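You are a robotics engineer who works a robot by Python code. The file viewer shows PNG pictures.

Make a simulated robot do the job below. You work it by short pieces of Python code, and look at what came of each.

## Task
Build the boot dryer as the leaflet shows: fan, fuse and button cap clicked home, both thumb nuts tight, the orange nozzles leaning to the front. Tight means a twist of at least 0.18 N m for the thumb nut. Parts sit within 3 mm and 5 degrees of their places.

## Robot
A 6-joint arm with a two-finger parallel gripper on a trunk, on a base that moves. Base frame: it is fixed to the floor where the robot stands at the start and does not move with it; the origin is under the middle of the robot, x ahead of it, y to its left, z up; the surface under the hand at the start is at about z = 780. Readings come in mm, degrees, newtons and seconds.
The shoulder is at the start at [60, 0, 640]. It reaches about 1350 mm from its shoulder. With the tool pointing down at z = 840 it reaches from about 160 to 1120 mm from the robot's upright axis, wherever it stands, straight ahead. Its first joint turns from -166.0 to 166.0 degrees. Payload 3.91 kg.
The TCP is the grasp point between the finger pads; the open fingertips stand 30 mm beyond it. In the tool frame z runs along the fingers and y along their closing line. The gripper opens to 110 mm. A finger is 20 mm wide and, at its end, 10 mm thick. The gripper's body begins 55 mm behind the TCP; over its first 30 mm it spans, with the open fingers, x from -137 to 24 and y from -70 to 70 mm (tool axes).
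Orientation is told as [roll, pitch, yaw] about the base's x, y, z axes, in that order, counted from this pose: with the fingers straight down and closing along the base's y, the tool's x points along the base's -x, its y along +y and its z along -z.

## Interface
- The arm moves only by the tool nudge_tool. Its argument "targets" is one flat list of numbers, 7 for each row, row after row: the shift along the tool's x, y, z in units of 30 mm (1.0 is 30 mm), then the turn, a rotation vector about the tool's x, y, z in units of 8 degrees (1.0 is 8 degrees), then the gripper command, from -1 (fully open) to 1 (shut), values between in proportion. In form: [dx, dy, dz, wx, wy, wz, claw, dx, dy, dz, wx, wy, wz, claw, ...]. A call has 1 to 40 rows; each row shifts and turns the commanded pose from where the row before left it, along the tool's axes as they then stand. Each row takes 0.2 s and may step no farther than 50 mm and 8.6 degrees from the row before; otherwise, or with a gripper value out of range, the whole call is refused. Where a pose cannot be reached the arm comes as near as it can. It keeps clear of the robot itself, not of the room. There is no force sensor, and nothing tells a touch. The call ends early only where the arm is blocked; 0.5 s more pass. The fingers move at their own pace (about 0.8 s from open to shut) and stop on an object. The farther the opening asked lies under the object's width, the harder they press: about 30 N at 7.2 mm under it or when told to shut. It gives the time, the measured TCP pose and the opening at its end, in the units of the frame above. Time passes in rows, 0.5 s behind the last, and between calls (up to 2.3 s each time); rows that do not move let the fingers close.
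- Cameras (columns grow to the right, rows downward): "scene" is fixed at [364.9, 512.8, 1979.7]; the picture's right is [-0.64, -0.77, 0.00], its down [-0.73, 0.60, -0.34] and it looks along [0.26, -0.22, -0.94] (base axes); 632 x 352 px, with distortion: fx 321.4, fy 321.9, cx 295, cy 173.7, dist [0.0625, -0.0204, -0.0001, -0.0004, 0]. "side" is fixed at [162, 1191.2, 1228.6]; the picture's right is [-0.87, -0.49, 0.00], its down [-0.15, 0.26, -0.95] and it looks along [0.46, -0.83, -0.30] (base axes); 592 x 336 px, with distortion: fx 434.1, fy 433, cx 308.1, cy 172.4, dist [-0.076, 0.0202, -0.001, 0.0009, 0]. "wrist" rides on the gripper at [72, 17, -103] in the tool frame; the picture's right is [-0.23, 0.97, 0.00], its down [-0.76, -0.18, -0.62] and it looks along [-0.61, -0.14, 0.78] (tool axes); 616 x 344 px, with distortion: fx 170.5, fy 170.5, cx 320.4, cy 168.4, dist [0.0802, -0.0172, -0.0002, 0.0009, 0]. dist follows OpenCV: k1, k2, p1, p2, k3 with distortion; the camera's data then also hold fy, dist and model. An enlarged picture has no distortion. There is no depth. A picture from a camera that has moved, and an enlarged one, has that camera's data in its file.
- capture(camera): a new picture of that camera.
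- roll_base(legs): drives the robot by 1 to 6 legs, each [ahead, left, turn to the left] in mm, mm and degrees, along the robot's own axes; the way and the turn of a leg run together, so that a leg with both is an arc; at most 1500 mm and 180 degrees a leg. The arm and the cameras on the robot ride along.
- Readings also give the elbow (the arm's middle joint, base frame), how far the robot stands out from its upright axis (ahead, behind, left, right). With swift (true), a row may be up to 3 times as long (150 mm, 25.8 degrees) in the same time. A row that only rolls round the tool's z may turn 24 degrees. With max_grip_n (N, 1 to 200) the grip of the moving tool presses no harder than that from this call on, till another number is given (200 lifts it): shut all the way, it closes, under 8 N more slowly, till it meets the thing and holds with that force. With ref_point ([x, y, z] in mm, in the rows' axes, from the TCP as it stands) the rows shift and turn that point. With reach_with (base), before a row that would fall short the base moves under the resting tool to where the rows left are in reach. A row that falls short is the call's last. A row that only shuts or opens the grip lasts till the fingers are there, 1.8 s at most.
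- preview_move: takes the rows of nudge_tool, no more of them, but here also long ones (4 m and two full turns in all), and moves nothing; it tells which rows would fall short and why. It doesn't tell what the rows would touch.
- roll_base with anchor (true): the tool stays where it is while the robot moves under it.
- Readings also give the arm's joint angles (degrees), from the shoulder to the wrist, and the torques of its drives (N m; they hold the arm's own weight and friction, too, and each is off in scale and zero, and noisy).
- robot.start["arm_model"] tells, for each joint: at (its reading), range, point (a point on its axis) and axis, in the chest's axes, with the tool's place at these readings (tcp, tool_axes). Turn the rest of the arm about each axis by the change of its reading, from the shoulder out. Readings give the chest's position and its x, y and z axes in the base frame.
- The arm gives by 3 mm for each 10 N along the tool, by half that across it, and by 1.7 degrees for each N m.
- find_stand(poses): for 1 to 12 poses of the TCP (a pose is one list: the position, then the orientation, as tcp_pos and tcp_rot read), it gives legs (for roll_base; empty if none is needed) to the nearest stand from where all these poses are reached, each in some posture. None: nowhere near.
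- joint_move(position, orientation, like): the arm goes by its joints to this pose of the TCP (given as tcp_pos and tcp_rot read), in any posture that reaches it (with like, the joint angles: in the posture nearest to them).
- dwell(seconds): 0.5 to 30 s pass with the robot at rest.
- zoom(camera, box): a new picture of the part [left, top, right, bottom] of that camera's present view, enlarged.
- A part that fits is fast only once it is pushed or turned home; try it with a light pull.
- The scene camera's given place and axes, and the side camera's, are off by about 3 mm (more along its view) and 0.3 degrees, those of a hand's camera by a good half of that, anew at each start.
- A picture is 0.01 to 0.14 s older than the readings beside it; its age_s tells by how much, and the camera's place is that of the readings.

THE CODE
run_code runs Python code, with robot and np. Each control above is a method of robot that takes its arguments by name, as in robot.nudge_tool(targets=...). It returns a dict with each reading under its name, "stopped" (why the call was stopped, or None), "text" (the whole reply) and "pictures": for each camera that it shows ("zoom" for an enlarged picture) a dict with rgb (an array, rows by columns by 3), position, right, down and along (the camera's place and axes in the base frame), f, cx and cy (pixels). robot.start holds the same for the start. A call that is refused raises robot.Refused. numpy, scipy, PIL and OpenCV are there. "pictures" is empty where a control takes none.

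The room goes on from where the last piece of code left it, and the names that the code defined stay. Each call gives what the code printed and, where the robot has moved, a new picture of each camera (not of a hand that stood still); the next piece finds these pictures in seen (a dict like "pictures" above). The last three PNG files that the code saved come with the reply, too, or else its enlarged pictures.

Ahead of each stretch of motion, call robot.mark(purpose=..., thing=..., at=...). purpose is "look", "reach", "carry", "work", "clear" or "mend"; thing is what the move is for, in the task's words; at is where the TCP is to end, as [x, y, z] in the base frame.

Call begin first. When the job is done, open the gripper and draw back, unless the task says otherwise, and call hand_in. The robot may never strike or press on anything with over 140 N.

Request:
begin()

```text
The code runs in /workdir/runs/start0.
time_s: 0.0
tcp_pos: [585.4, 97.8, 1131.9]
tcp_rot: [0.0, 0.0, 0.0]
width: 109.7
joint angles: [-10.6, -5.2, 0.0, 89.1, 0.0, 96.0, 10.6]
joint torques: [-0.5, -20.23, 0.05, -20.37, 0.4, -0.1, -0.08]
elbow: [51.4, 1.2, 1232.9]
robot x, y, heading: [-0.6, -0.2, -0.1]
stands out: [725.0, 305.0, 305.0, 305.0]
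chest position: [60.8, 0.5, 639.8]
chest axes: [[1.0, 0.0, -0.0025], [0.0, 1.0, -0.0003], [0.0025, 0.0003, 1.0]]
at 0 s; pictures: scene, wrist, side
```

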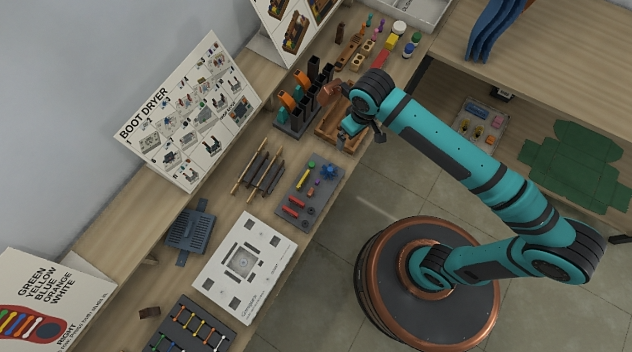

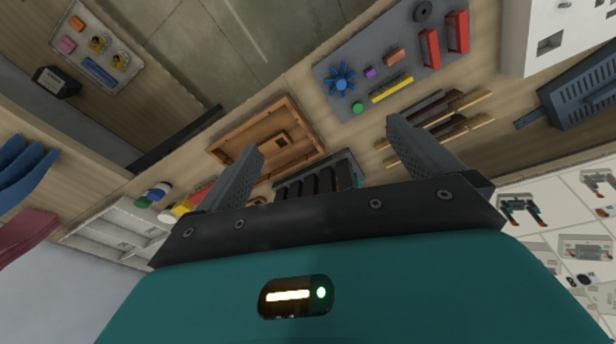

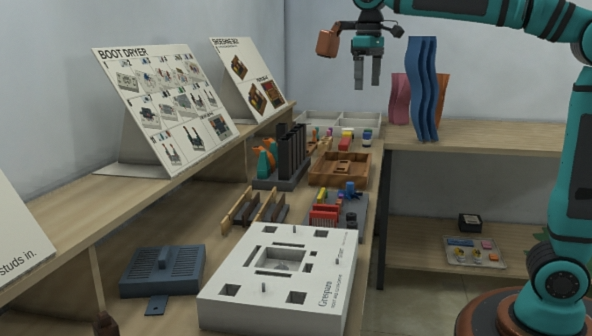

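```python
import numpy as np, cv2
from PIL import Image
print(robot.start.keys())
print(robot.start['arm_model'])
def save(p,name):
    Image.fromarray(p['rgb']).save(name)
r=robot.zoom(camera='scene',box=[105,25,270,195]); p=r['pictures']['zoom']; print(p['rgb'].shape,{k:v for k,v in p.items() if k!='rgb'}); save(p,'a.png')
r=robot.zoom(camera='side',box=[85,35,245,185]); p=r['pictures']['zoom']; save(p,'b.png')
print(r['text'])
```

```text
dict_keys(['stopped', 'text', 'time_s', 'tcp_pos', 'tcp_rot', 'width', 'joint angles', 'joint torques', 'elbow', 'robot x, y, heading', 'stands out', 'chest position', 'chest axes', 'pictures', 'arm_model'])
{'at': [-10.55, -5.2, 0.0, 89.1, -0.03, 95.99, 10.59], 'range': [[-164.0, 164.0], [-84.0, 118.0], [0.0, 0.0], [2.0, 147.0], [-164.0, 164.0], [-115.0, 115.0], [-172.0, 172.0]], 'point': [[-1.2, -0.1, -149.3], [-1.6, -0.2, 0.7], [-17.9, -3.2, 177.7], [-10.6, -1.8, 595.2], [155.5, 29.2, 660.2], [519.2, 96.9, 700.7], [519.5, 97.0, 630.7]], 'axis': [[0.0025, 0.0003, -1.0], [-0.1831, 0.9831, -0.0002], [0.0, 0.0, 0.0], [-0.1831, 0.9831, -0.0002], [0.9773, 0.182, 0.1088], [-0.1831, 0.9831, -0.0006], [0.0045, 0.0002, -1.0]], 'slides': [False, False, False, False, False, False, False], 'tcp': [520.1, 97.0, 495.7], 'tool_axes': [[-1.0, 0.0007, -0.0045], [0.0007, 1.0, 0.0002], [0.0045, 0.0002, -1.0]]}
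(351, 632, 3) {'position': array([ 364.9,  512.8, 1979.7]), 'right': array([-0.635 , -0.7725,  0.    ]), 'down': array([-0.7268,  0.5974, -0.3389]), 'along': array([ 0.2618, -0.2152, -0.9408]), 'f': 672.4, 'cx': 536.6, 'cy': 306.6, 'age_s': 0.099}
2.17 times; it has an f, cx and cy of its own
at 0 s; pictures: a.png, b.png
```

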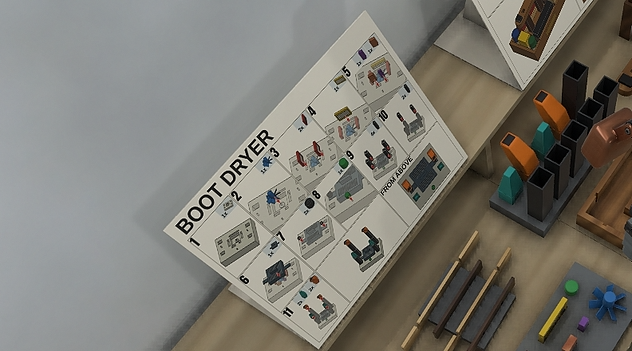

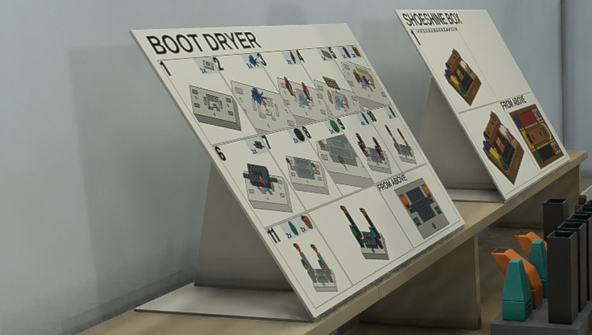

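```python
def zoom(cam,box):
    return robot.zoom(camera=cam,box=[float(b) for b in box])['pictures']['zoom']
def ray(p,u,v):
    d=np.array(p['right'])*(u-p['cx'])/p['f']+np.array(p['down'])*(v-p['cy'])/p['f']+np.array(p['along'])
    return d/np.linalg.norm(d)
def proj(p,X):
    X=np.asarray(X,float)-np.array(p['position'])
    z=X@np.array(p['along'])
    x=X@np.array(p['right'])/z; y=X@np.array(p['down'])/z
    if 'dist' in p and p['dist'] is not None:
        k1,k2,p1,p2,k3=p['dist']; r2=x*x+y*y
        s=1+k1*r2+k2*r2**2+k3*r2**3
        x,y=x*s+2*p1*x*y+p2*(r2+2*x*x), y*s+p1*(r2+2*y*y)+2*p2*x*y
    return np.stack([p['cx']+p['f']*x,p['cy']+p.get('fy',p['f'])*y],-1)
def rayd(p,u,v):
    if 'dist' in p and p['dist'] is not None:
        K=np.array([[p['f'],0,p['cx']],[0,p.get('fy',p['f']),p['cy']],[0,0,1]])
        x,y=cv2.undistortPointsIter(np.array([[[u,v]]],float),K,np.array(p['dist']),None,None,(3,50,1e-9))[0,0]
        d=np.array(p['right'])*x+np.array(p['down'])*y+np.array(p['along'])
        return d/np.linalg.norm(d)
    return ray(p,u,v)
def onz(p,u,v,z):
    d=rayd(p,u,v); o=np.array(p['position']); return o+d*(z-o[2])/d[2]
def tri(obs):
    A=np.zeros((3,3));b=np.zeros(3)
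    for p,u,v in obs:
        d=rayd(p,u,v);M=np.eye(3)-np.outer(d,d);A+=M;b+=M@np.array(p['position'])
    X=np.linalg.solve(A,b)
    return X,[np.round(proj(p,X)-[u,v],1) for p,u,v in obs]
pa=zoom('scene',[105,25,270,195]);pb=zoom('side',[85,35,245,185])
print({k:v for k,v in robot.start['pictures']['wrist'].items() if k!='rgb'})
C=[]
for a,b in [((164,231),(131,30)),((364,11),(348,23)),((467,160),(465,225)),((320,349),(313,319))]:
    X,e=tri([(pa,*a),(pb,*b)]);print(X,e);C.append(X)
S0={c:robot.start['pictures'][c] for c in ['scene','side','wrist']}
def mosaic(cam,O,U,V,W,H,s,tiles=None):
    # plane O + U*i*s + V*j*s
    ii,jj=np.meshgrid(np.arange(W),np.arange(H))
    P=O+ii[...,None]*U*s+jj[...,None]*V*s
    full=robot.capture(camera=cam)['pictures'][cam]
    uv=proj(full,P)
    h,w=full['rgb'].shape[:2]
    u0,u1=max(0,uv[...,0].min()-2),min(w,uv[...,0].max()+2);v0,v1=max(0,uv[...,1].min()-2),min(h,uv[...,1].max()+2)
    bw,bh=w/6,h/6
    out=np.zeros((H,W,3));wt=np.zeros((H,W))
    nu=max(1,int(np.ceil((u1-u0-bw)/(bw*0.85)))+1);nv=max(1,int(np.ceil((v1-v0-bh)/(bh*0.85)))+1)
    for a in np.linspace(min(u0,w-bw),max(u1-bw,min(u0,w-bw)),nu):
        for b in np.linspace(min(v0,h-bh),max(v1-bh,min(v0,h-bh)),nv):
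            z=zoom(cam,[a,b,a+bw,b+bh])
            q=proj(z,P).astype(np.float32)
            im=cv2.remap(z['rgb'],q[...,0],q[...,1],cv2.INTER_CUBIC).astype(float)
            hh,ww=z['rgb'].shape[:2]
            m=np.clip(np.minimum(np.minimum(q[...,0]-1,ww-2-q[...,0]),np.minimum(q[...,1]-1,hh-2-q[...,1])),0,20)
            out+=im*m[...,None];wt+=m
    return (out/np.maximum(wt,1e-6)[...,None]).clip(0,255).astype(np.uint8)
U=C[1]-C[0];LW=np.linalg.norm(U);U/=LW;V=C[3]-C[0];V-=U*(V@U);LH=np.linalg.norm(V);V/=LH
print(LW,LH)
s=0.3
L1=mosaic('scene',C[0],U,V,int(LW/s),int(LH/s),s)
Image.fromarray(L1).save('a.png')
L2=mosaic('side',C[0],U,V,int(LW/s),int(LH/s),s)
Image.fromarray(L2).save('b.png')
```

```text
{'position': array([ 512.1,  114.3, 1235.6]), 'right': array([ 2.270e-01,  9.739e-01, -1.000e-04]), 'down': array([ 0.7612, -0.1774,  0.6237]), 'along': array([ 0.6075, -0.1417, -0.7817]), 'f': 170.5, 'cx': 320.4, 'cy': 168.4, 'fy': 170.5, 'dist': array([ 0.0802, -0.0172, -0.0002,  0.0009,  0.    ]), 'model': 'radial', 'age_s': 0.024}
[ 958.96891224  638.04021331 1209.99967704] [array([-1.2, -0.2]), array([1.6, 0.8])]
[1086.91506277  241.2462799  1211.11843399] [array([0.3, 0.1]), array([-0.3, -0.1])]
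[943.74146346 197.70171629 949.07670019] [array([-0.6, -0.2]), array([0.8, 0.2])]
[817.83206321 590.89582237 948.52385422] [array([-1.7, -0.4]), array([2.8, 0.8])]
416.91353377009483 300.8505939285951
at 0 s; pictures: a.png, b.png
```

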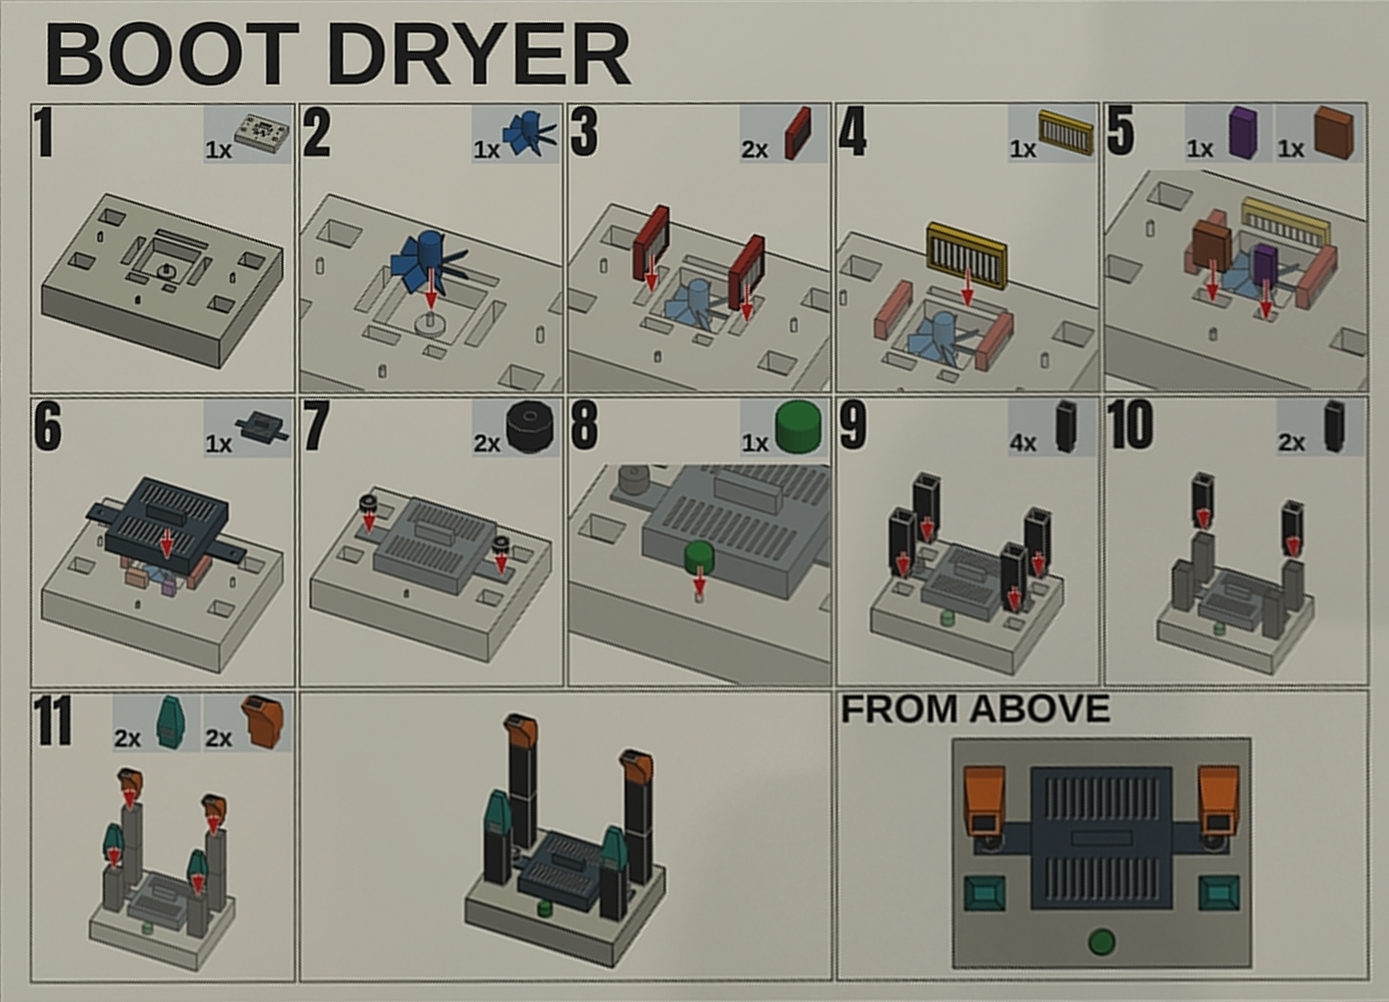

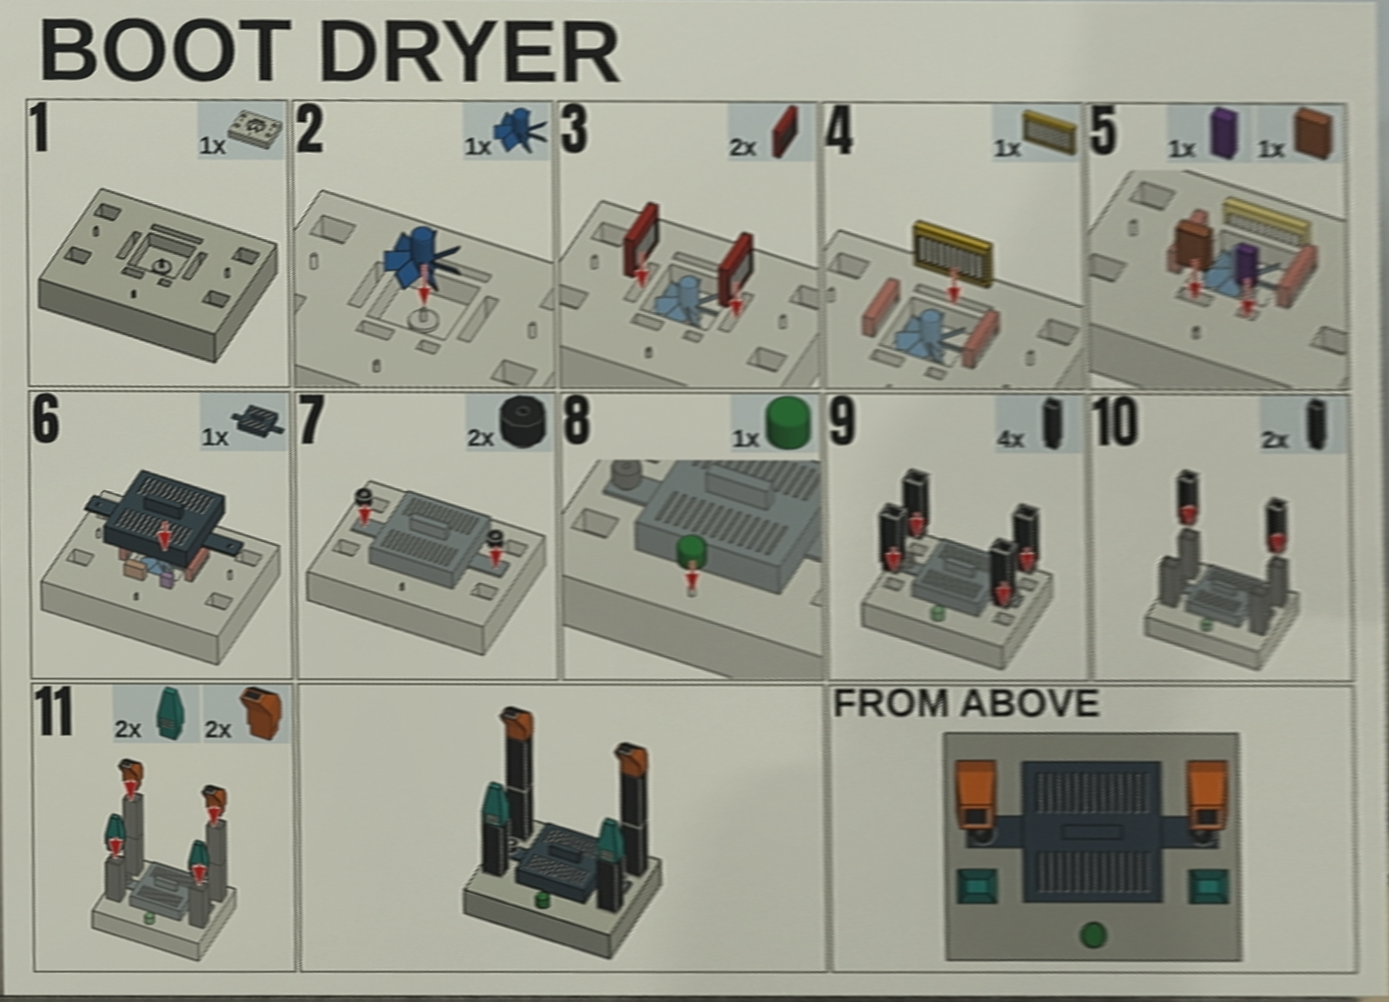

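```python
def vmosaic(cam,box,scale=6):
    # virtual undistorted enlarged picture stitched from 6x zooms
    full=robot.capture(camera=cam)['pictures'][cam]
    h,w=full['rgb'].shape[:2]
    l,t,r,b=box
    W,H=int((r-l)*scale),int((b-t)*scale)
    p={k:full[k] for k in ['position','right','down','along']}
    p['f']=full['f']*scale;p['cx']=(full['cx']-l)*scale;p['cy']=(full['cy']-t)*scale
    ii,jj=np.meshgrid(np.arange(W),np.arange(H))
    D=np.array(p['right'])*((ii-p['cx'])/p['f'])[...,None]+np.array(p['down'])*((jj-p['cy'])/p['f'])[...,None]+np.array(p['along'])
    P=np.array(p['position'])+D*1000
    uv=proj(full,P)
    u0,u1=max(0,uv[...,0].min()-2),min(w,uv[...,0].max()+2);v0,v1=max(0,uv[...,1].min()-2),min(h,uv[...,1].max()+2)
    k=min(6,scale)
    bw,bh=w/k,h/k
    out=np.zeros((H,W,3));wt=np.zeros((H,W))
    nu=max(1,int(np.ceil((u1-u0-bw)/(bw*0.8)))+1);nv=max(1,int(np.ceil((v1-v0-bh)/(bh*0.8)))+1)
    for a in np.linspace(min(u0,w-bw),max(u1-bw,min(u0,w-bw)),nu):
        for c in np.linspace(min(v0,h-bh),max(v1-bh,min(v0,h-bh)),nv):
            z=zoom(cam,[a,c,a+bw,c+bh])
            Pz=np.array(z['position'])+D*1000
            q=proj(z,Pz).astype(np.float32)
            im=cv2.remap(z['rgb'],q[...,0],q[...,1],cv2.INTER_CUBIC).astype(float)
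            hh,ww=z['rgb'].shape[:2]
            m=np.clip(np.minimum(np.minimum(q[...,0]-0,ww-1-q[...,0]),np.minimum(q[...,1]-0,hh-1-q[...,1])),0,20)
            out+=im*m[...,None];wt+=m
    p['rgb']=(out/np.maximum(wt,1e-6)[...,None]).clip(0,255).astype(np.uint8)
    return p
def gam(im,g=0.7): return (255*(im/255.)**g).astype(np.uint8)
A=vmosaic('scene',[155,185,315,335],8);Image.fromarray(gam(A['rgb'])).save('a.png')
B=vmosaic('scene',[220,45,380,240],7);Image.fromarray(gam(B['rgb'])).save('b.png')
Cc=vmosaic('side',[110,110,390,336],5);Image.fromarray(gam(Cc['rgb'])).save('c.png')
```

```text
at 0 s; pictures: a.png, b.png, c.png
```

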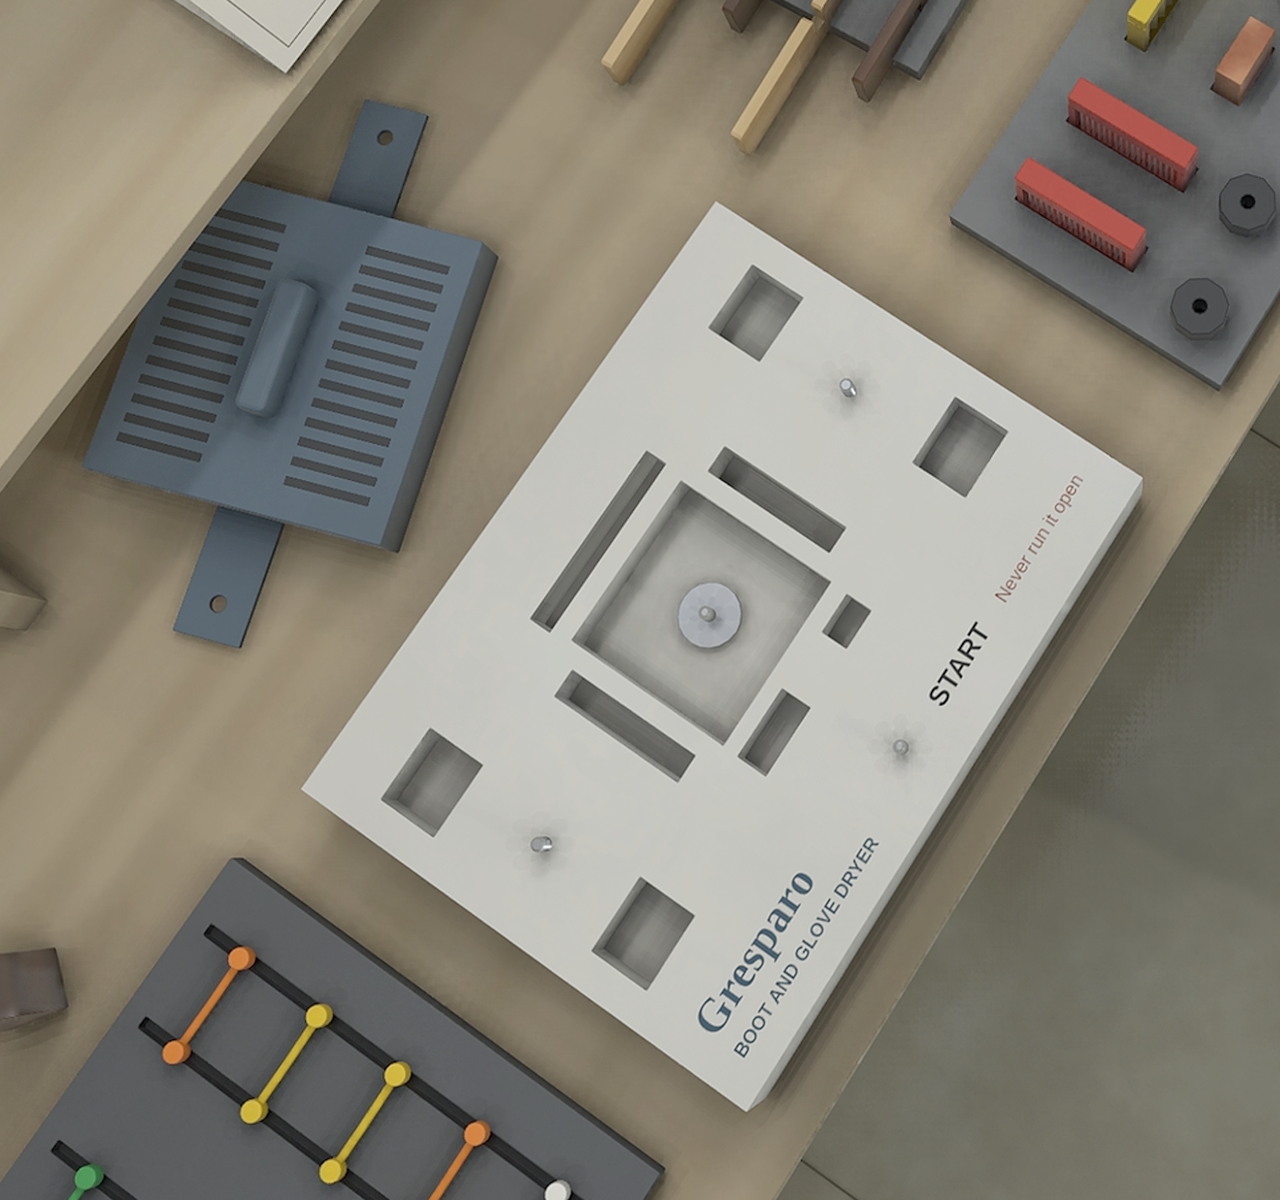

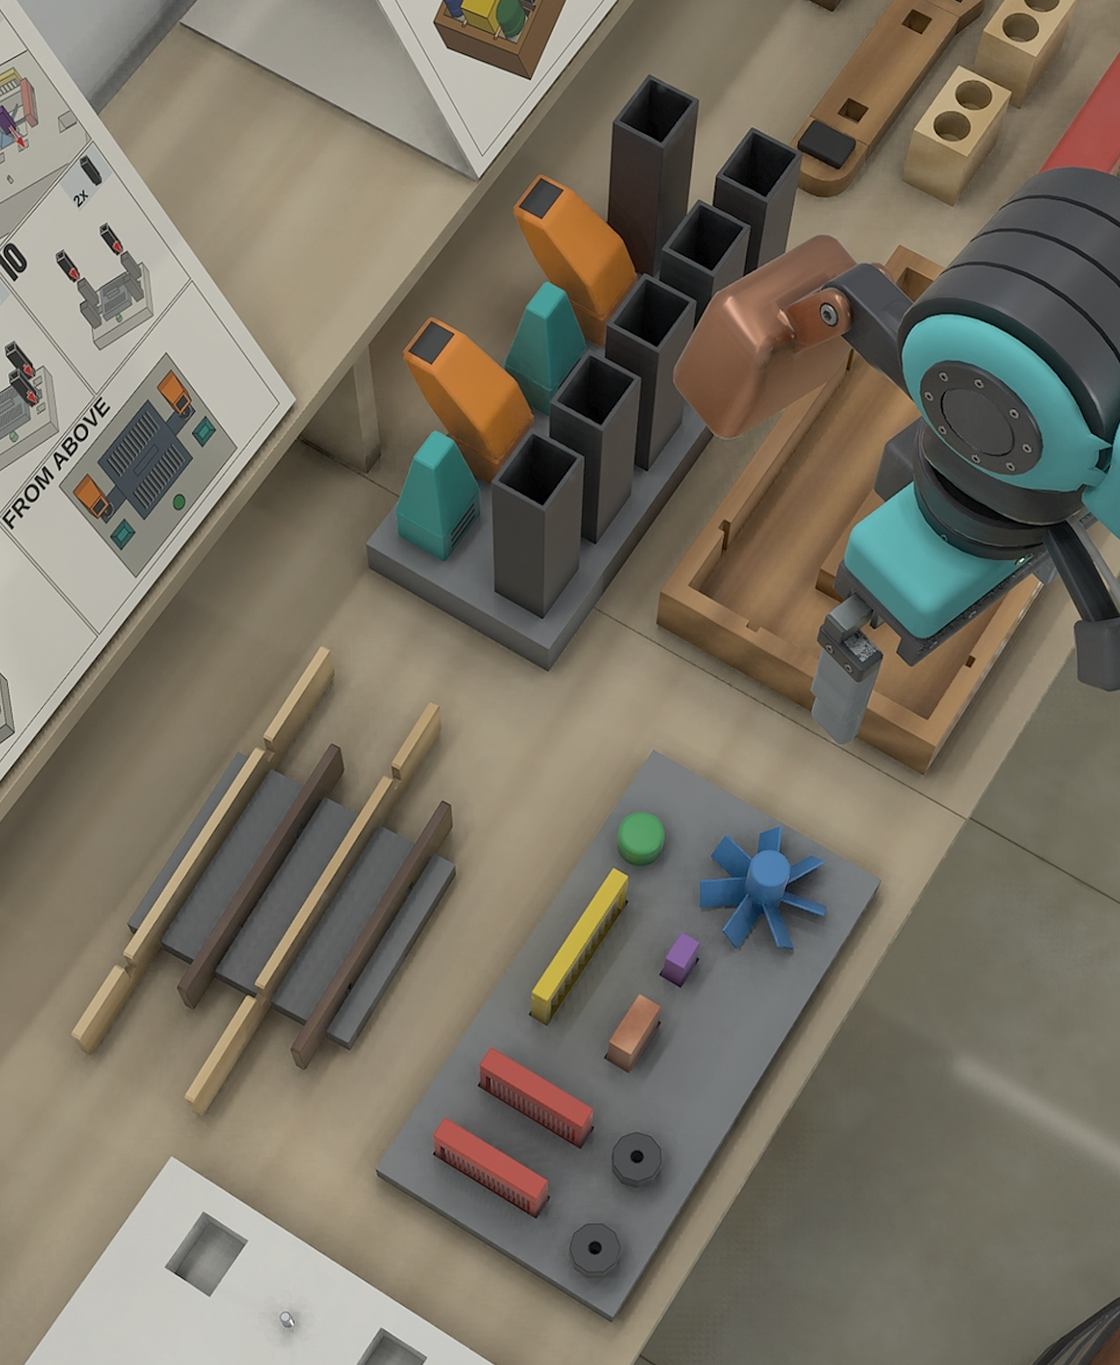

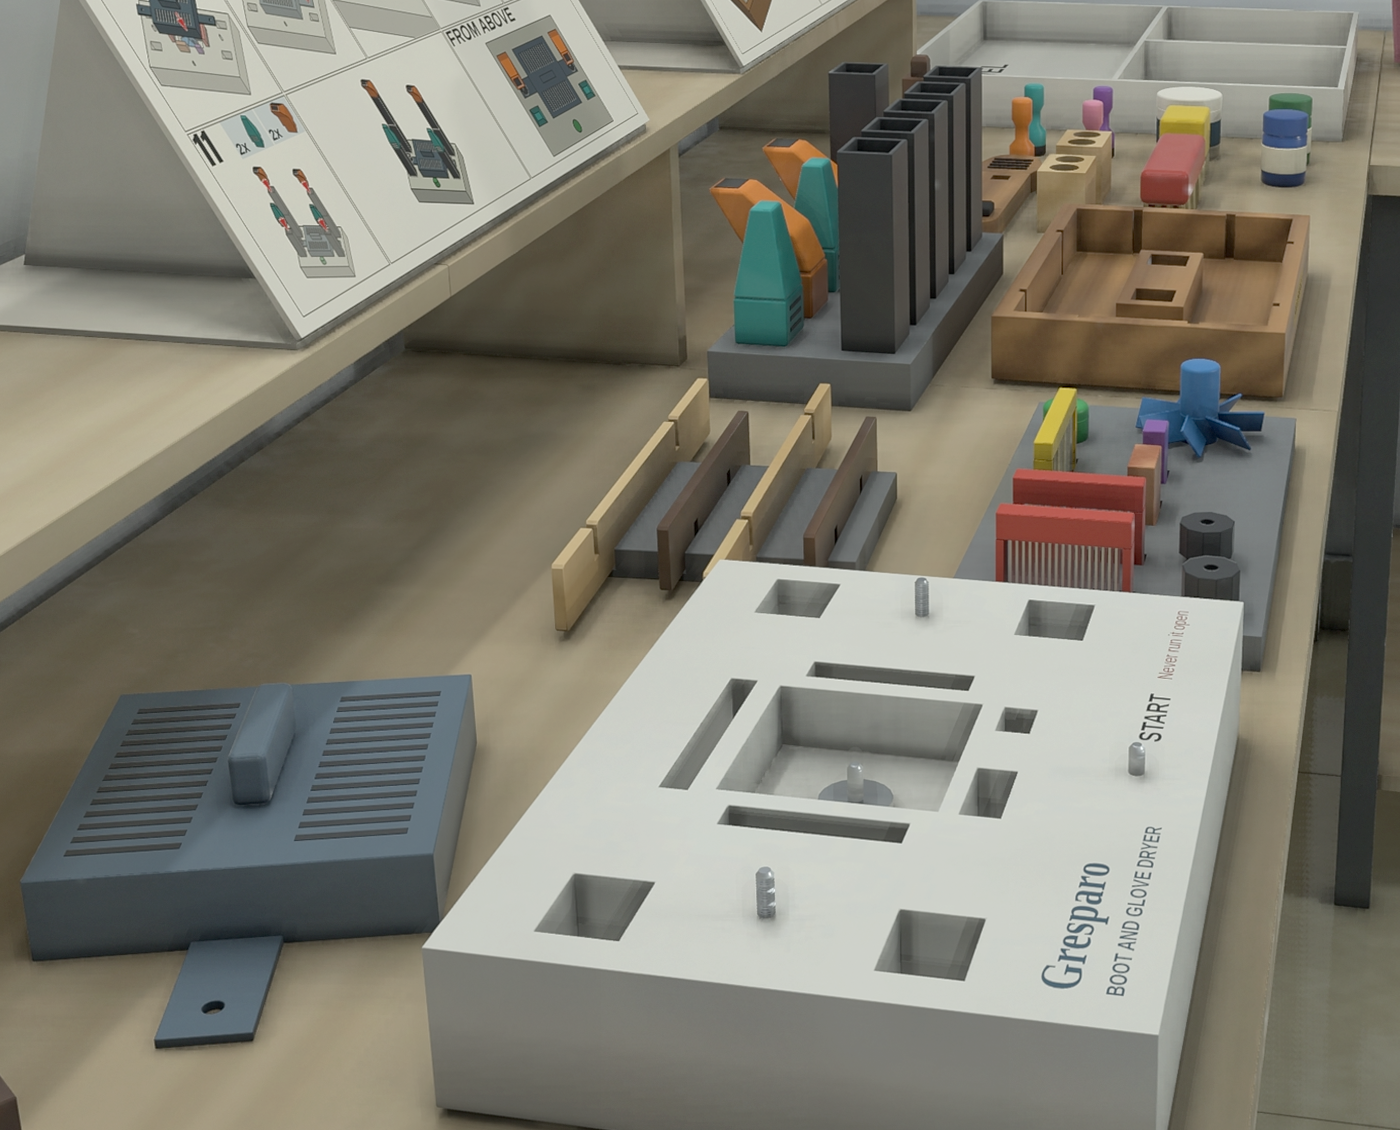

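```python
np.set_printoptions(precision=1,suppress=True,linewidth=150)
pts={
'BR':((716,201),(720,560)),'FR':((1142,477),(1243,602)),'FL':((748,1111),(1158,1035)),'BL':((302,789),(423,947)),
's1a':((753,265),(777,579)),'s1b':((803,298),(840,584)),'s1c':((761,361),(820,617)),'s1d':((709,327),(755,612)),
's2a':((957,398),(1030,600)),'s2b':((1008,431),(1094,605)),'s2c':((966,497),(1080,640)),'s2d':((914,463),(1015,634)),
's3a':((431,728),(574,874)),'s3b':((483,765),(655,881)),'s3c':((434,836),(620,940)),'s3d':((382,799),(537,932)),
's4a':((641,877),(901,909)),'s4b':((695,915),(986,917)),'s4c':((646,989),(965,980)),'s4d':((592,950),(875,970)),
'wa':((680,481),(779,686)),'wb':((831,582),(982,704)),'wc':((724,745),(941,810)),'wd':((573,640),(719,789)),
'cvFR':((483,241),(471,675)),'cvFL':((386,544),(434,854)),'cvBL':((84,467),(22,882)),
'cvear1':((174,630),(155,1040)),'cvear2':((240,646),(254,1036)),'cvhole':((218,603),(213,1007)),
'studR':((846,386),(922,579)),'studL':((538,845),(765,869)),'btn':((900,746),(1137,744)),
}
T={}
for k,(a,b) in pts.items():
    X,e=tri([(A,*a),(Cc,*b)]);T[k]=X;print(k,X,e)
ptsB={'trayBR':((654,751),(1037,404)),'trayFR':((880,880),(1296,419)),'trayFL':((612,1316),(1261,637)),
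'rackFL':((549,651),(910,363)),'rackBL':((367,545),(708,350)),'rackFLb':((550,671),(911,410)),
'tube1a':((533,433),(854,137)),'tube1b':((584,456),(906,140)),'tube1c':((543,509),(893,154)),'tube1d':((492,484),(838,151)),
'tube6a':((650,75),(843,63)),'tube6b':((698,98),(888,65)),'tube6c':((660,143),(876,73)),'tube6d':((612,121),(829,71)),
'fan':((768,871),(1200,364)),'nut1':((637,1156),(1207,521)),'nut2':((595,1247),(1211,567)),'green':((641,833),(1066,402)),
'teal1':((436,444),(767,203)),'teal2':((548,294),(818,160)),'or1':((430,343),(730,184)),'or2':((541,197),(783,143)),
'leafsh':((296,405),(650,126)),'shelfleg':((367,473),(679,364))}
for k,(a,b) in ptsB.items():
    X,e=tri([(B,*a),(Cc,*b)]);T[k]=X;print(k,X,e)
print(np.degrees(np.arctan2(*(T['BR']-T['FR'])[[1,0]])),np.degrees(np.arctan2(*(T['BL']-T['FL'])[[1,0]])),np.degrees(np.arctan2(*(T['FL']-T['FR'])[[1,0]]))-90)
```

```text
BR [691.6 482.8 836.9] [array([-2. , -0.8]), array([2.1, 0.4])]
FR [473.7 411.9 837.5] [array([-1.7, -1. ]), array([2.1, 0.2])]
FL [380.7 695.9 837.1] [array([-2.6, -1.6]), array([4.1, 0.6])]
BL [598.4 767.3 837.5] [array([-2.5, -0.7]), array([3.5, 0.6])]
s1a [657.6 487.6 837.2] [array([-2.8, -1.2]), array([3.1, 0.6])]
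s1b [631.1 479.1 837.4] [array([-2.3, -1. ]), array([2.6, 0.5])]
s1c [620.5 510.6 837.5] [array([-2.5, -1.1]), array([2.9, 0.5])]
s1d [647.2 519.3 837.3] [array([-2.1, -0.9]), array([2.4, 0.4])]
s2a [552.5 453.4 837.3] [array([-2.6, -1.3]), array([3. , 0.4])]
s2b [526.8 444.9 837.5] [array([-2.4, -1.3]), array([2.8, 0.4])]
s2c [516.5 477.  837.5] [array([-3.3, -1.8]), array([4. , 0.6])]
s2d [542.2 485.5 837.7] [array([-2.8, -1.4]), array([3.3, 0.5])]
s3a [584.5 711.7 837.2] [array([-2.6, -0.9]), array([3.5, 0.6])]
s3b [558.  703.  837.9] [array([-2.4, -0.9]), array([3.3, 0.6])]
s3c [547.6 734.8 837.6] [array([-1.9, -0.7]), array([2.6, 0.5])]
s3d [573.6 743.5 837.1] [array([-1.8, -0.6]), array([2.5, 0.4])]
s4a [479.8 677.3 837.6] [array([-2.2, -1. ]), array([3.1, 0.5])]
s4b [453.6 668.6 838. ] [array([-2.1, -1.1]), array([3. , 0.5])]
s4c [443.3 700.8 837.7] [array([-1.4, -0.7]), array([2.1, 0.3])]
s4d [469.7 709.4 837.6] [array([-2. , -0.9]), array([2.9, 0.5])]
wa [600.8 569.3 837.3] [array([-2.4, -1. ]), array([2.8, 0.5])]
wb [524.8 544.2 837.6] [array([-2.4, -1.2]), array([3. , 0.5])]
wc [499.5 619.4 838. ] [array([-1.1, -0.6]), array([1.5, 0.2])]
wd [575.4 644.1 837.3] [array([-1.8, -0.7]), array([2.3, 0.4])]
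cvFR [753.3 576.7 807.5] [array([-2.1, -0.7]), array([2.4, 0.5])]
cvFL [668.6 688.8 807. ] [array([-4.5, -1.3]), array([5.7, 1.1])]
cvBL [781.9 774.2 808. ] [array([-2.8, -0.5]), array([3.7, 0.7])]
cvear1 [704.1 787.6 779.1] [array([-2.6, -0.6]), array([3.6, 0.6])]
cvear2 [679.4 768.5 777.3] [array([-1.7, -0.4]), array([2.3, 0.4])]
cvhole [701.3 765.7 779.3] [array([-2.2, -0.5]), array([3. , 0.5])]
studR [584.5 488.4 853.9] [array([-2.4, -1.1]), array([2.7, 0.5])]
studL [515.3 700.7 854. ] [array([-2.8, -1.2]), array([4. , 0.7])]
btn [451.6 561.9 848.6] [array([-2.1, -1.2]), array([2.9, 0.4])]
trayBR [721.4 126.2 791.2] [array([-3.4, -1.7]), array([3.7, 0.5])]
trayFR [578.9  79.2 792.5] [array([-1.3, -0.7]), array([1.4, 0.1])]
trayFL [487.7 353.6 793.1] [array([-1.4, -0.9]), array([1.9, 0.2])]
rackFL [802.6 137.  806.4] [array([-2.6, -1.2]), array([2.7, 0.5])]
rackBL [923.7 175.6 806.2] [array([-2.4, -1. ]), array([2.4, 0.5])]
rackFLb [803.6 135.  775.6] [array([-2.5, -1.2]), array([2.6, 0.5])]
tube1a [861.7 101.5 931.2] [array([-3.7, -1.7]), array([3.5, 0.7])]
tube1b [833.4  88.6 930.1] [array([-2.5, -1.1]), array([2.3, 0.4])]
tube1c [821.1 125.8 930.8] [array([-0.5, -0.2]), array([0.4, 0.1])]
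tube1d [850.7 137.8 931.4] [array([-2.4, -1.1]), array([2.3, 0.5])]
tube6a [1001.  -100.8  929.4] [array([-2.4, -1.1]), array([2.1, 0.4])]
tube6b [ 970.9 -112.   929.1] [array([-1.2, -0.6]), array([1. , 0.2])]
tube6c [958.8 -74.3 931.3] [array([0.6, 0.3]), array([-0.6, -0.1])]
tube6d [988.5 -62.5 931.6] [array([-1.5, -0.7]), array([1.3, 0.3])]
fan [613.4 139.5 838.2] [array([-2.1, -1.1]), array([2.3, 0.3])]
nut1 [541.6 292.2 815.7] [array([-1.9, -1.1]), array([2.3, 0.3])]
nut2 [518.6 340.4 815.5] [array([-1.7, -1. ]), array([2.2, 0.3])]
green [680.4 171.2 814. ] [array([-1.9, -1. ]), array([2.1, 0.3])]
teal1 [908.4 131.1 890.8] [array([-1.5, -0.7]), array([1.5, 0.3])]
teal2 [944.4  20.3 890.4] [array([-1.2, -0.5]), array([1. , 0.2])]
or1 [964.   91.6 887.2] [array([-2.2, -1. ]), array([2.1, 0.5])]
or2 [1000.   -20.2  887.4] [array([-1.4, -0.7]), array([1.3, 0.3])]
leafsh [946.2 193.5 947. ] [array([-2.1, -0.9]), array([2. , 0.5])]
shelfleg [976.7 136.5 776.6] [array([-2.2, -0.9]), array([2.2, 0.5])]
18.018518374924252 18.162045116597206 18.1340904382766
at 0 s; pictures: none, as the robot has not moved
```

```python
G1=vmosaic('side',[300,0,420,100],8);Image.fromarray(gam(G1['rgb'])).save('a.png')
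G2=vmosaic('scene',[305,60,405,165],8);Image.fromarray(gam(G2['rgb'])).save('b.png')
W0=vmosaic('wrist',[120,0,616,300],3);Image.fromarray(gam(W0['rgb'])).save('c.png')
for i in range(3):
    r=robot.capture(camera='wrist');print(r['text'],r['pictures']['wrist']['position'],r['pictures']['wrist']['along'].tolist())
print(r.keys())
```

```text
taken [ 512.1  114.3 1235.6] [0.6075, -0.1417, -0.7817]
taken [ 512.1  114.3 1235.6] [0.6075, -0.1417, -0.7817]
taken [ 512.1  114.3 1235.6] [0.6075, -0.1417, -0.7817]
dict_keys(['stopped', 'text', 'taken', 'pictures'])
at 0 s; pictures: a.png, b.png, c.png
```

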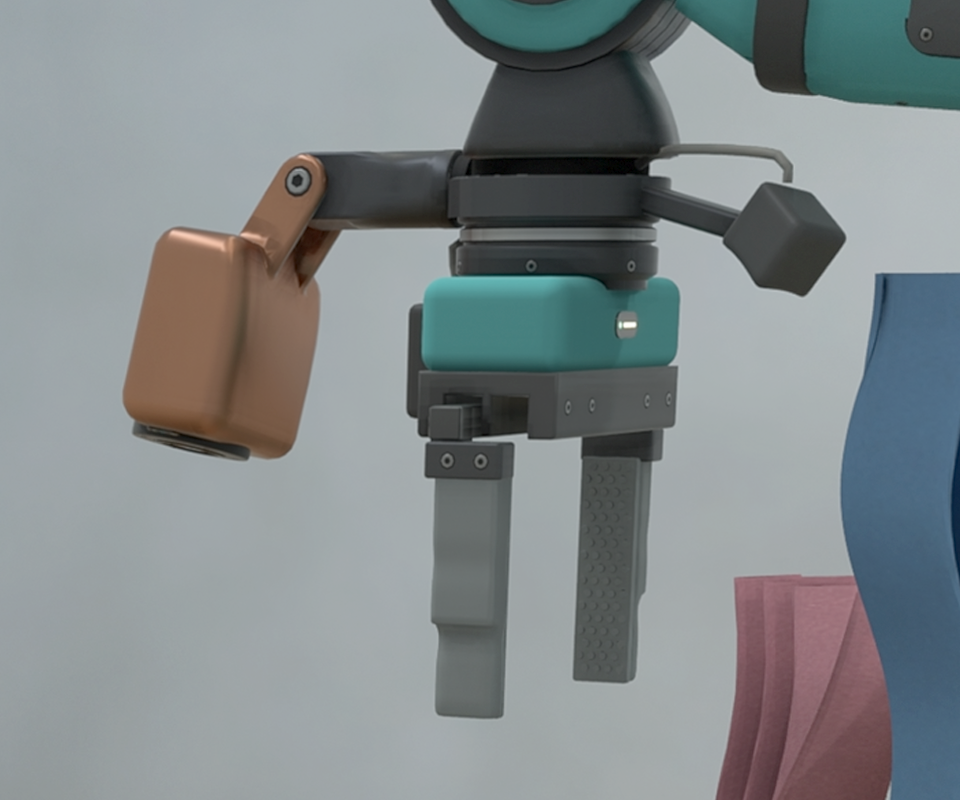

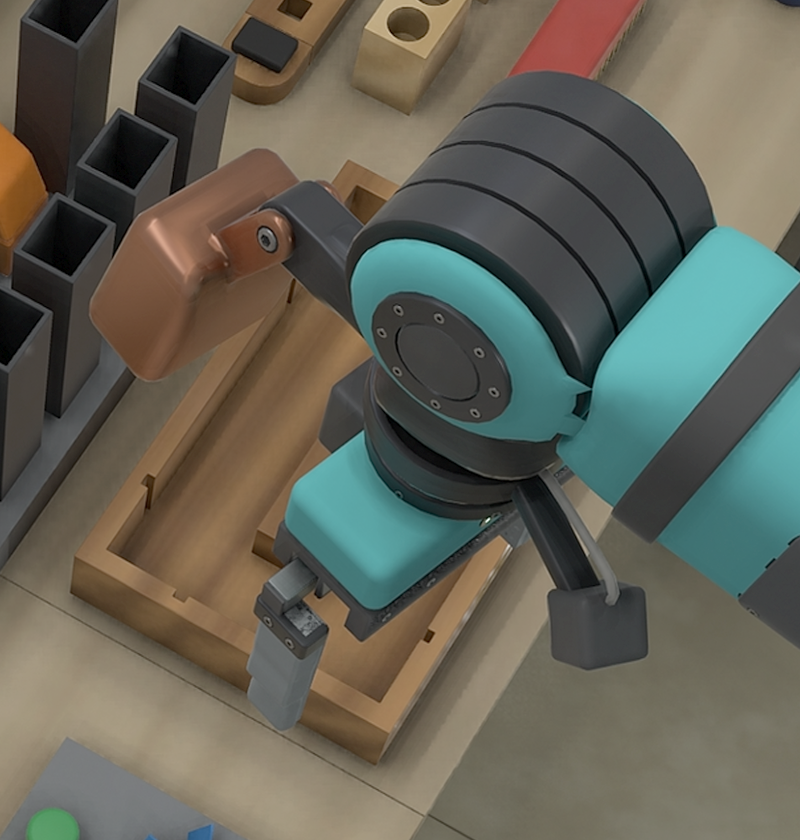

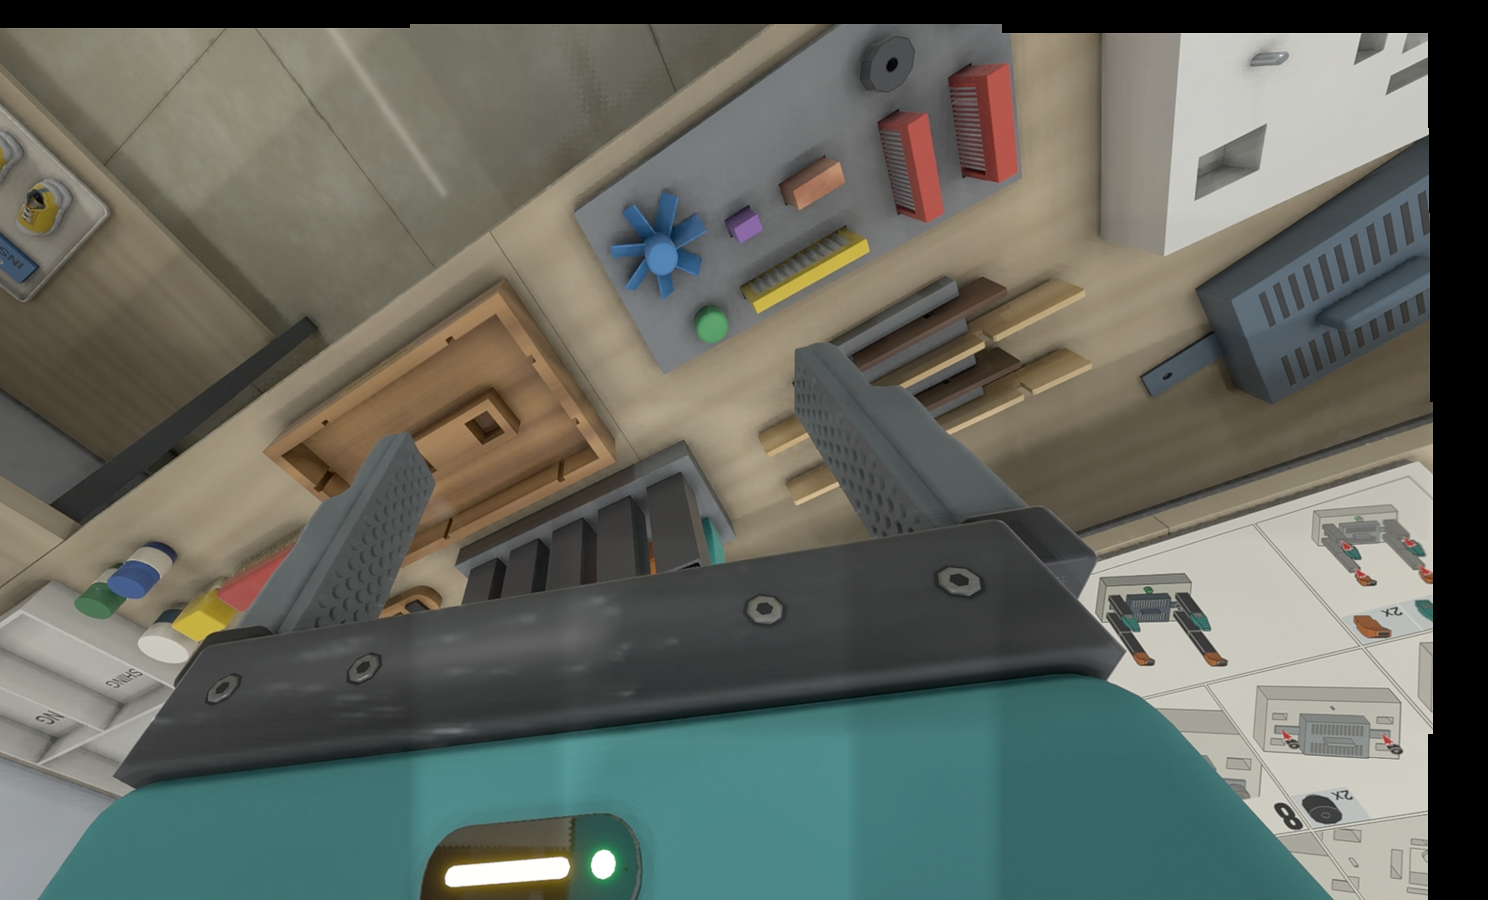

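```python
from scipy.spatial.transform import Rotation as Rot
TH=18.1
def Rz(a): a=np.radians(a); return np.array([[np.cos(a),-np.sin(a),0],[np.sin(a),np.cos(a),0],[0,0,1]])
RB=Rz(TH)
def toB(X): return np.asarray(X,float)@RB
def frB(X): return np.asarray(X,float)@RB.T
c0=np.mean([T[k] for k in ['BR','FR','FL','BL']],0);print('centre',c0,toB(c0))
for k in T: print(k,toB(T[k]), toB(T[k]-c0) if k in pts else '')
def ortho(p,u0,u1,v0,v1,z,s=4,grid=10,g=0.8):
    # picture: right = -v, up = +u (as seen from the bench front)
    W,H=int((v1-v0)*s),int((u1-u0)*s)
    ii,jj=np.meshgrid(np.arange(W),np.arange(H))
    P=frB(np.stack([u1-jj/s,v1-ii/s,np.full(ii.shape,z,float)],-1))
    q=proj(p,P).astype(np.float32)
    im=gam(cv2.remap(p['rgb'],q[...,0],q[...,1],cv2.INTER_CUBIC),g).copy()
    if grid:
        for u in np.arange(np.ceil(u0/grid)*grid,u1,grid):
            y=int(round((u1-u)*s));cv2.line(im,(0,y),(8,y),(255,0,0),1)
            if u%(2*grid)==0: cv2.putText(im,str(int(u)),(10,y+4),0,0.4,(255,0,0),1)
        for v in np.arange(np.ceil(v0/grid)*grid,v1,grid):
            x=int(round((v1-v)*s));cv2.line(im,(x,0),(x,8),(255,0,0),1)
            if v%(2*grid)==0: cv2.putText(im,str(int(v)),(x-10,20),0,0.4,(255,0,0),1)
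    return im
Image.fromarray(ortho(A,560,820,230,560,837.5)).save('a.png')
Image.fromarray(ortho(Cc,560,820,230,560,837.5)).save('b.png')
```

```text
centre [536.1 589.5 837.3] [692.7 393.8 837.3]
BR [807.4 244.  836.9] [ 114.7 -149.7   -0.3]
FR [578.2 244.4 837.5] [-114.5 -149.4    0.2]
FL [578.  543.2 837.1] [-114.7  149.4   -0.1]
BL [807.2 543.4 837.5] [114.5 149.7   0.2]
s1a [776.5 259.2 837.2] [  83.8 -134.6   -0.1]
s1b [748.7 259.3 837.4] [  56.  -134.4    0.2]
s1c [748.4 292.5 837.5] [  55.7 -101.2    0.3]
s1d [776.5 292.6 837.3] [  83.8 -101.2    0. ]
s2a [666.  259.3 837.3] [ -26.7 -134.5    0.1]
s2b [638.9 259.2 837.5] [ -53.8 -134.5    0.2]
s2c [639.2 293.  837.5] [ -53.5 -100.8    0.2]
s2d [666.2 293.  837.7] [ -26.5 -100.7    0.4]
s3a [776.7 494.9 837.2] [ 84.  101.1  -0.1]
s3b [748.8 494.8 837.9] [ 56.1 101.1   0.6]
s3c [748.8 528.3 837.6] [ 56.1 134.5   0.3]
s3d [776.2 528.5 837.1] [ 83.5 134.7  -0.1]
s4a [666.5 494.8 837.6] [-26.2 101.    0.3]
s4b [638.9 494.6 838. ] [-53.8 100.8   0.7]
s4c [639.  528.4 837.7] [-53.7 134.6   0.5]
s4d [666.8 528.4 837.6] [-25.9 134.6   0.3]
wa [747.9 354.5 837.3] [ 55.2 -39.3   0.1]
wb [667.9 354.2 837.6] [-24.8 -39.5   0.3]
wc [667.2 433.5 838. ] [-25.5  39.8   0.7]
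wd [747.  433.5 837.3] [54.3 39.7  0. ]
cvFR [895.2 314.1 807.5] [202.5 -79.6 -29.8]
cvFL [849.5 447.  807. ] [156.8  53.3 -30.2]
cvBL [983.7 493.  808. ] [291.   99.3 -29.3]
cvear1 [913.9 529.9 779.1] [221.2 136.1 -58.2]
cvear2 [884.6 519.4 777.3] [191.9 125.6 -60. ]
cvhole [904.5 509.9 779.3] [211.8 116.2 -57.9]
studR [707.3 282.7 853.9] [  14.6 -111.1   16.6]
studL [707.5 505.9 854. ] [ 14.8 112.1  16.8]
btn [603.9 393.7 848.6] [-88.9  -0.   11.4]
trayBR [ 724.9 -104.1  791.2] 
trayFR [ 574.8 -104.5  792.5] 
trayFL [573.5 184.6 793.1] 
rackFL [ 805.5 -119.1  806.4] 
rackBL [ 932.5 -120.1  806.2] 
rackFLb [ 805.8 -121.4  775.6] 
tube1a [ 850.6 -171.3  931.2] 
tube1b [ 819.7 -174.6  930.1] 
tube1c [ 819.6 -135.6  930.8] 
tube1d [ 851.4 -133.3  931.4] 
tube6a [ 920.1 -406.8  929.4] 
tube6b [ 888.1 -408.1  929.1] 
tube6c [ 888.2 -368.5  931.3] 
tube6d [ 920.2 -366.5  931.6] 
fan [626.4 -58.  838.2] 
nut1 [605.6 109.5 815.7] 
nut2 [598.7 162.5 815.5] 
green [699.9 -48.7 814. ] 
teal1 [ 904.1 -157.6  890.8] 
teal2 [ 904.  -274.1  890.4] 
or1 [ 944.8 -212.4  887.2] 
or2 [ 944.2 -329.9  887.4] 
leafsh [ 959.5 -110.   947. ] 
shelfleg [ 970.7 -173.7  776.6]
at 0 s; pictures: a.png, b.png
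```

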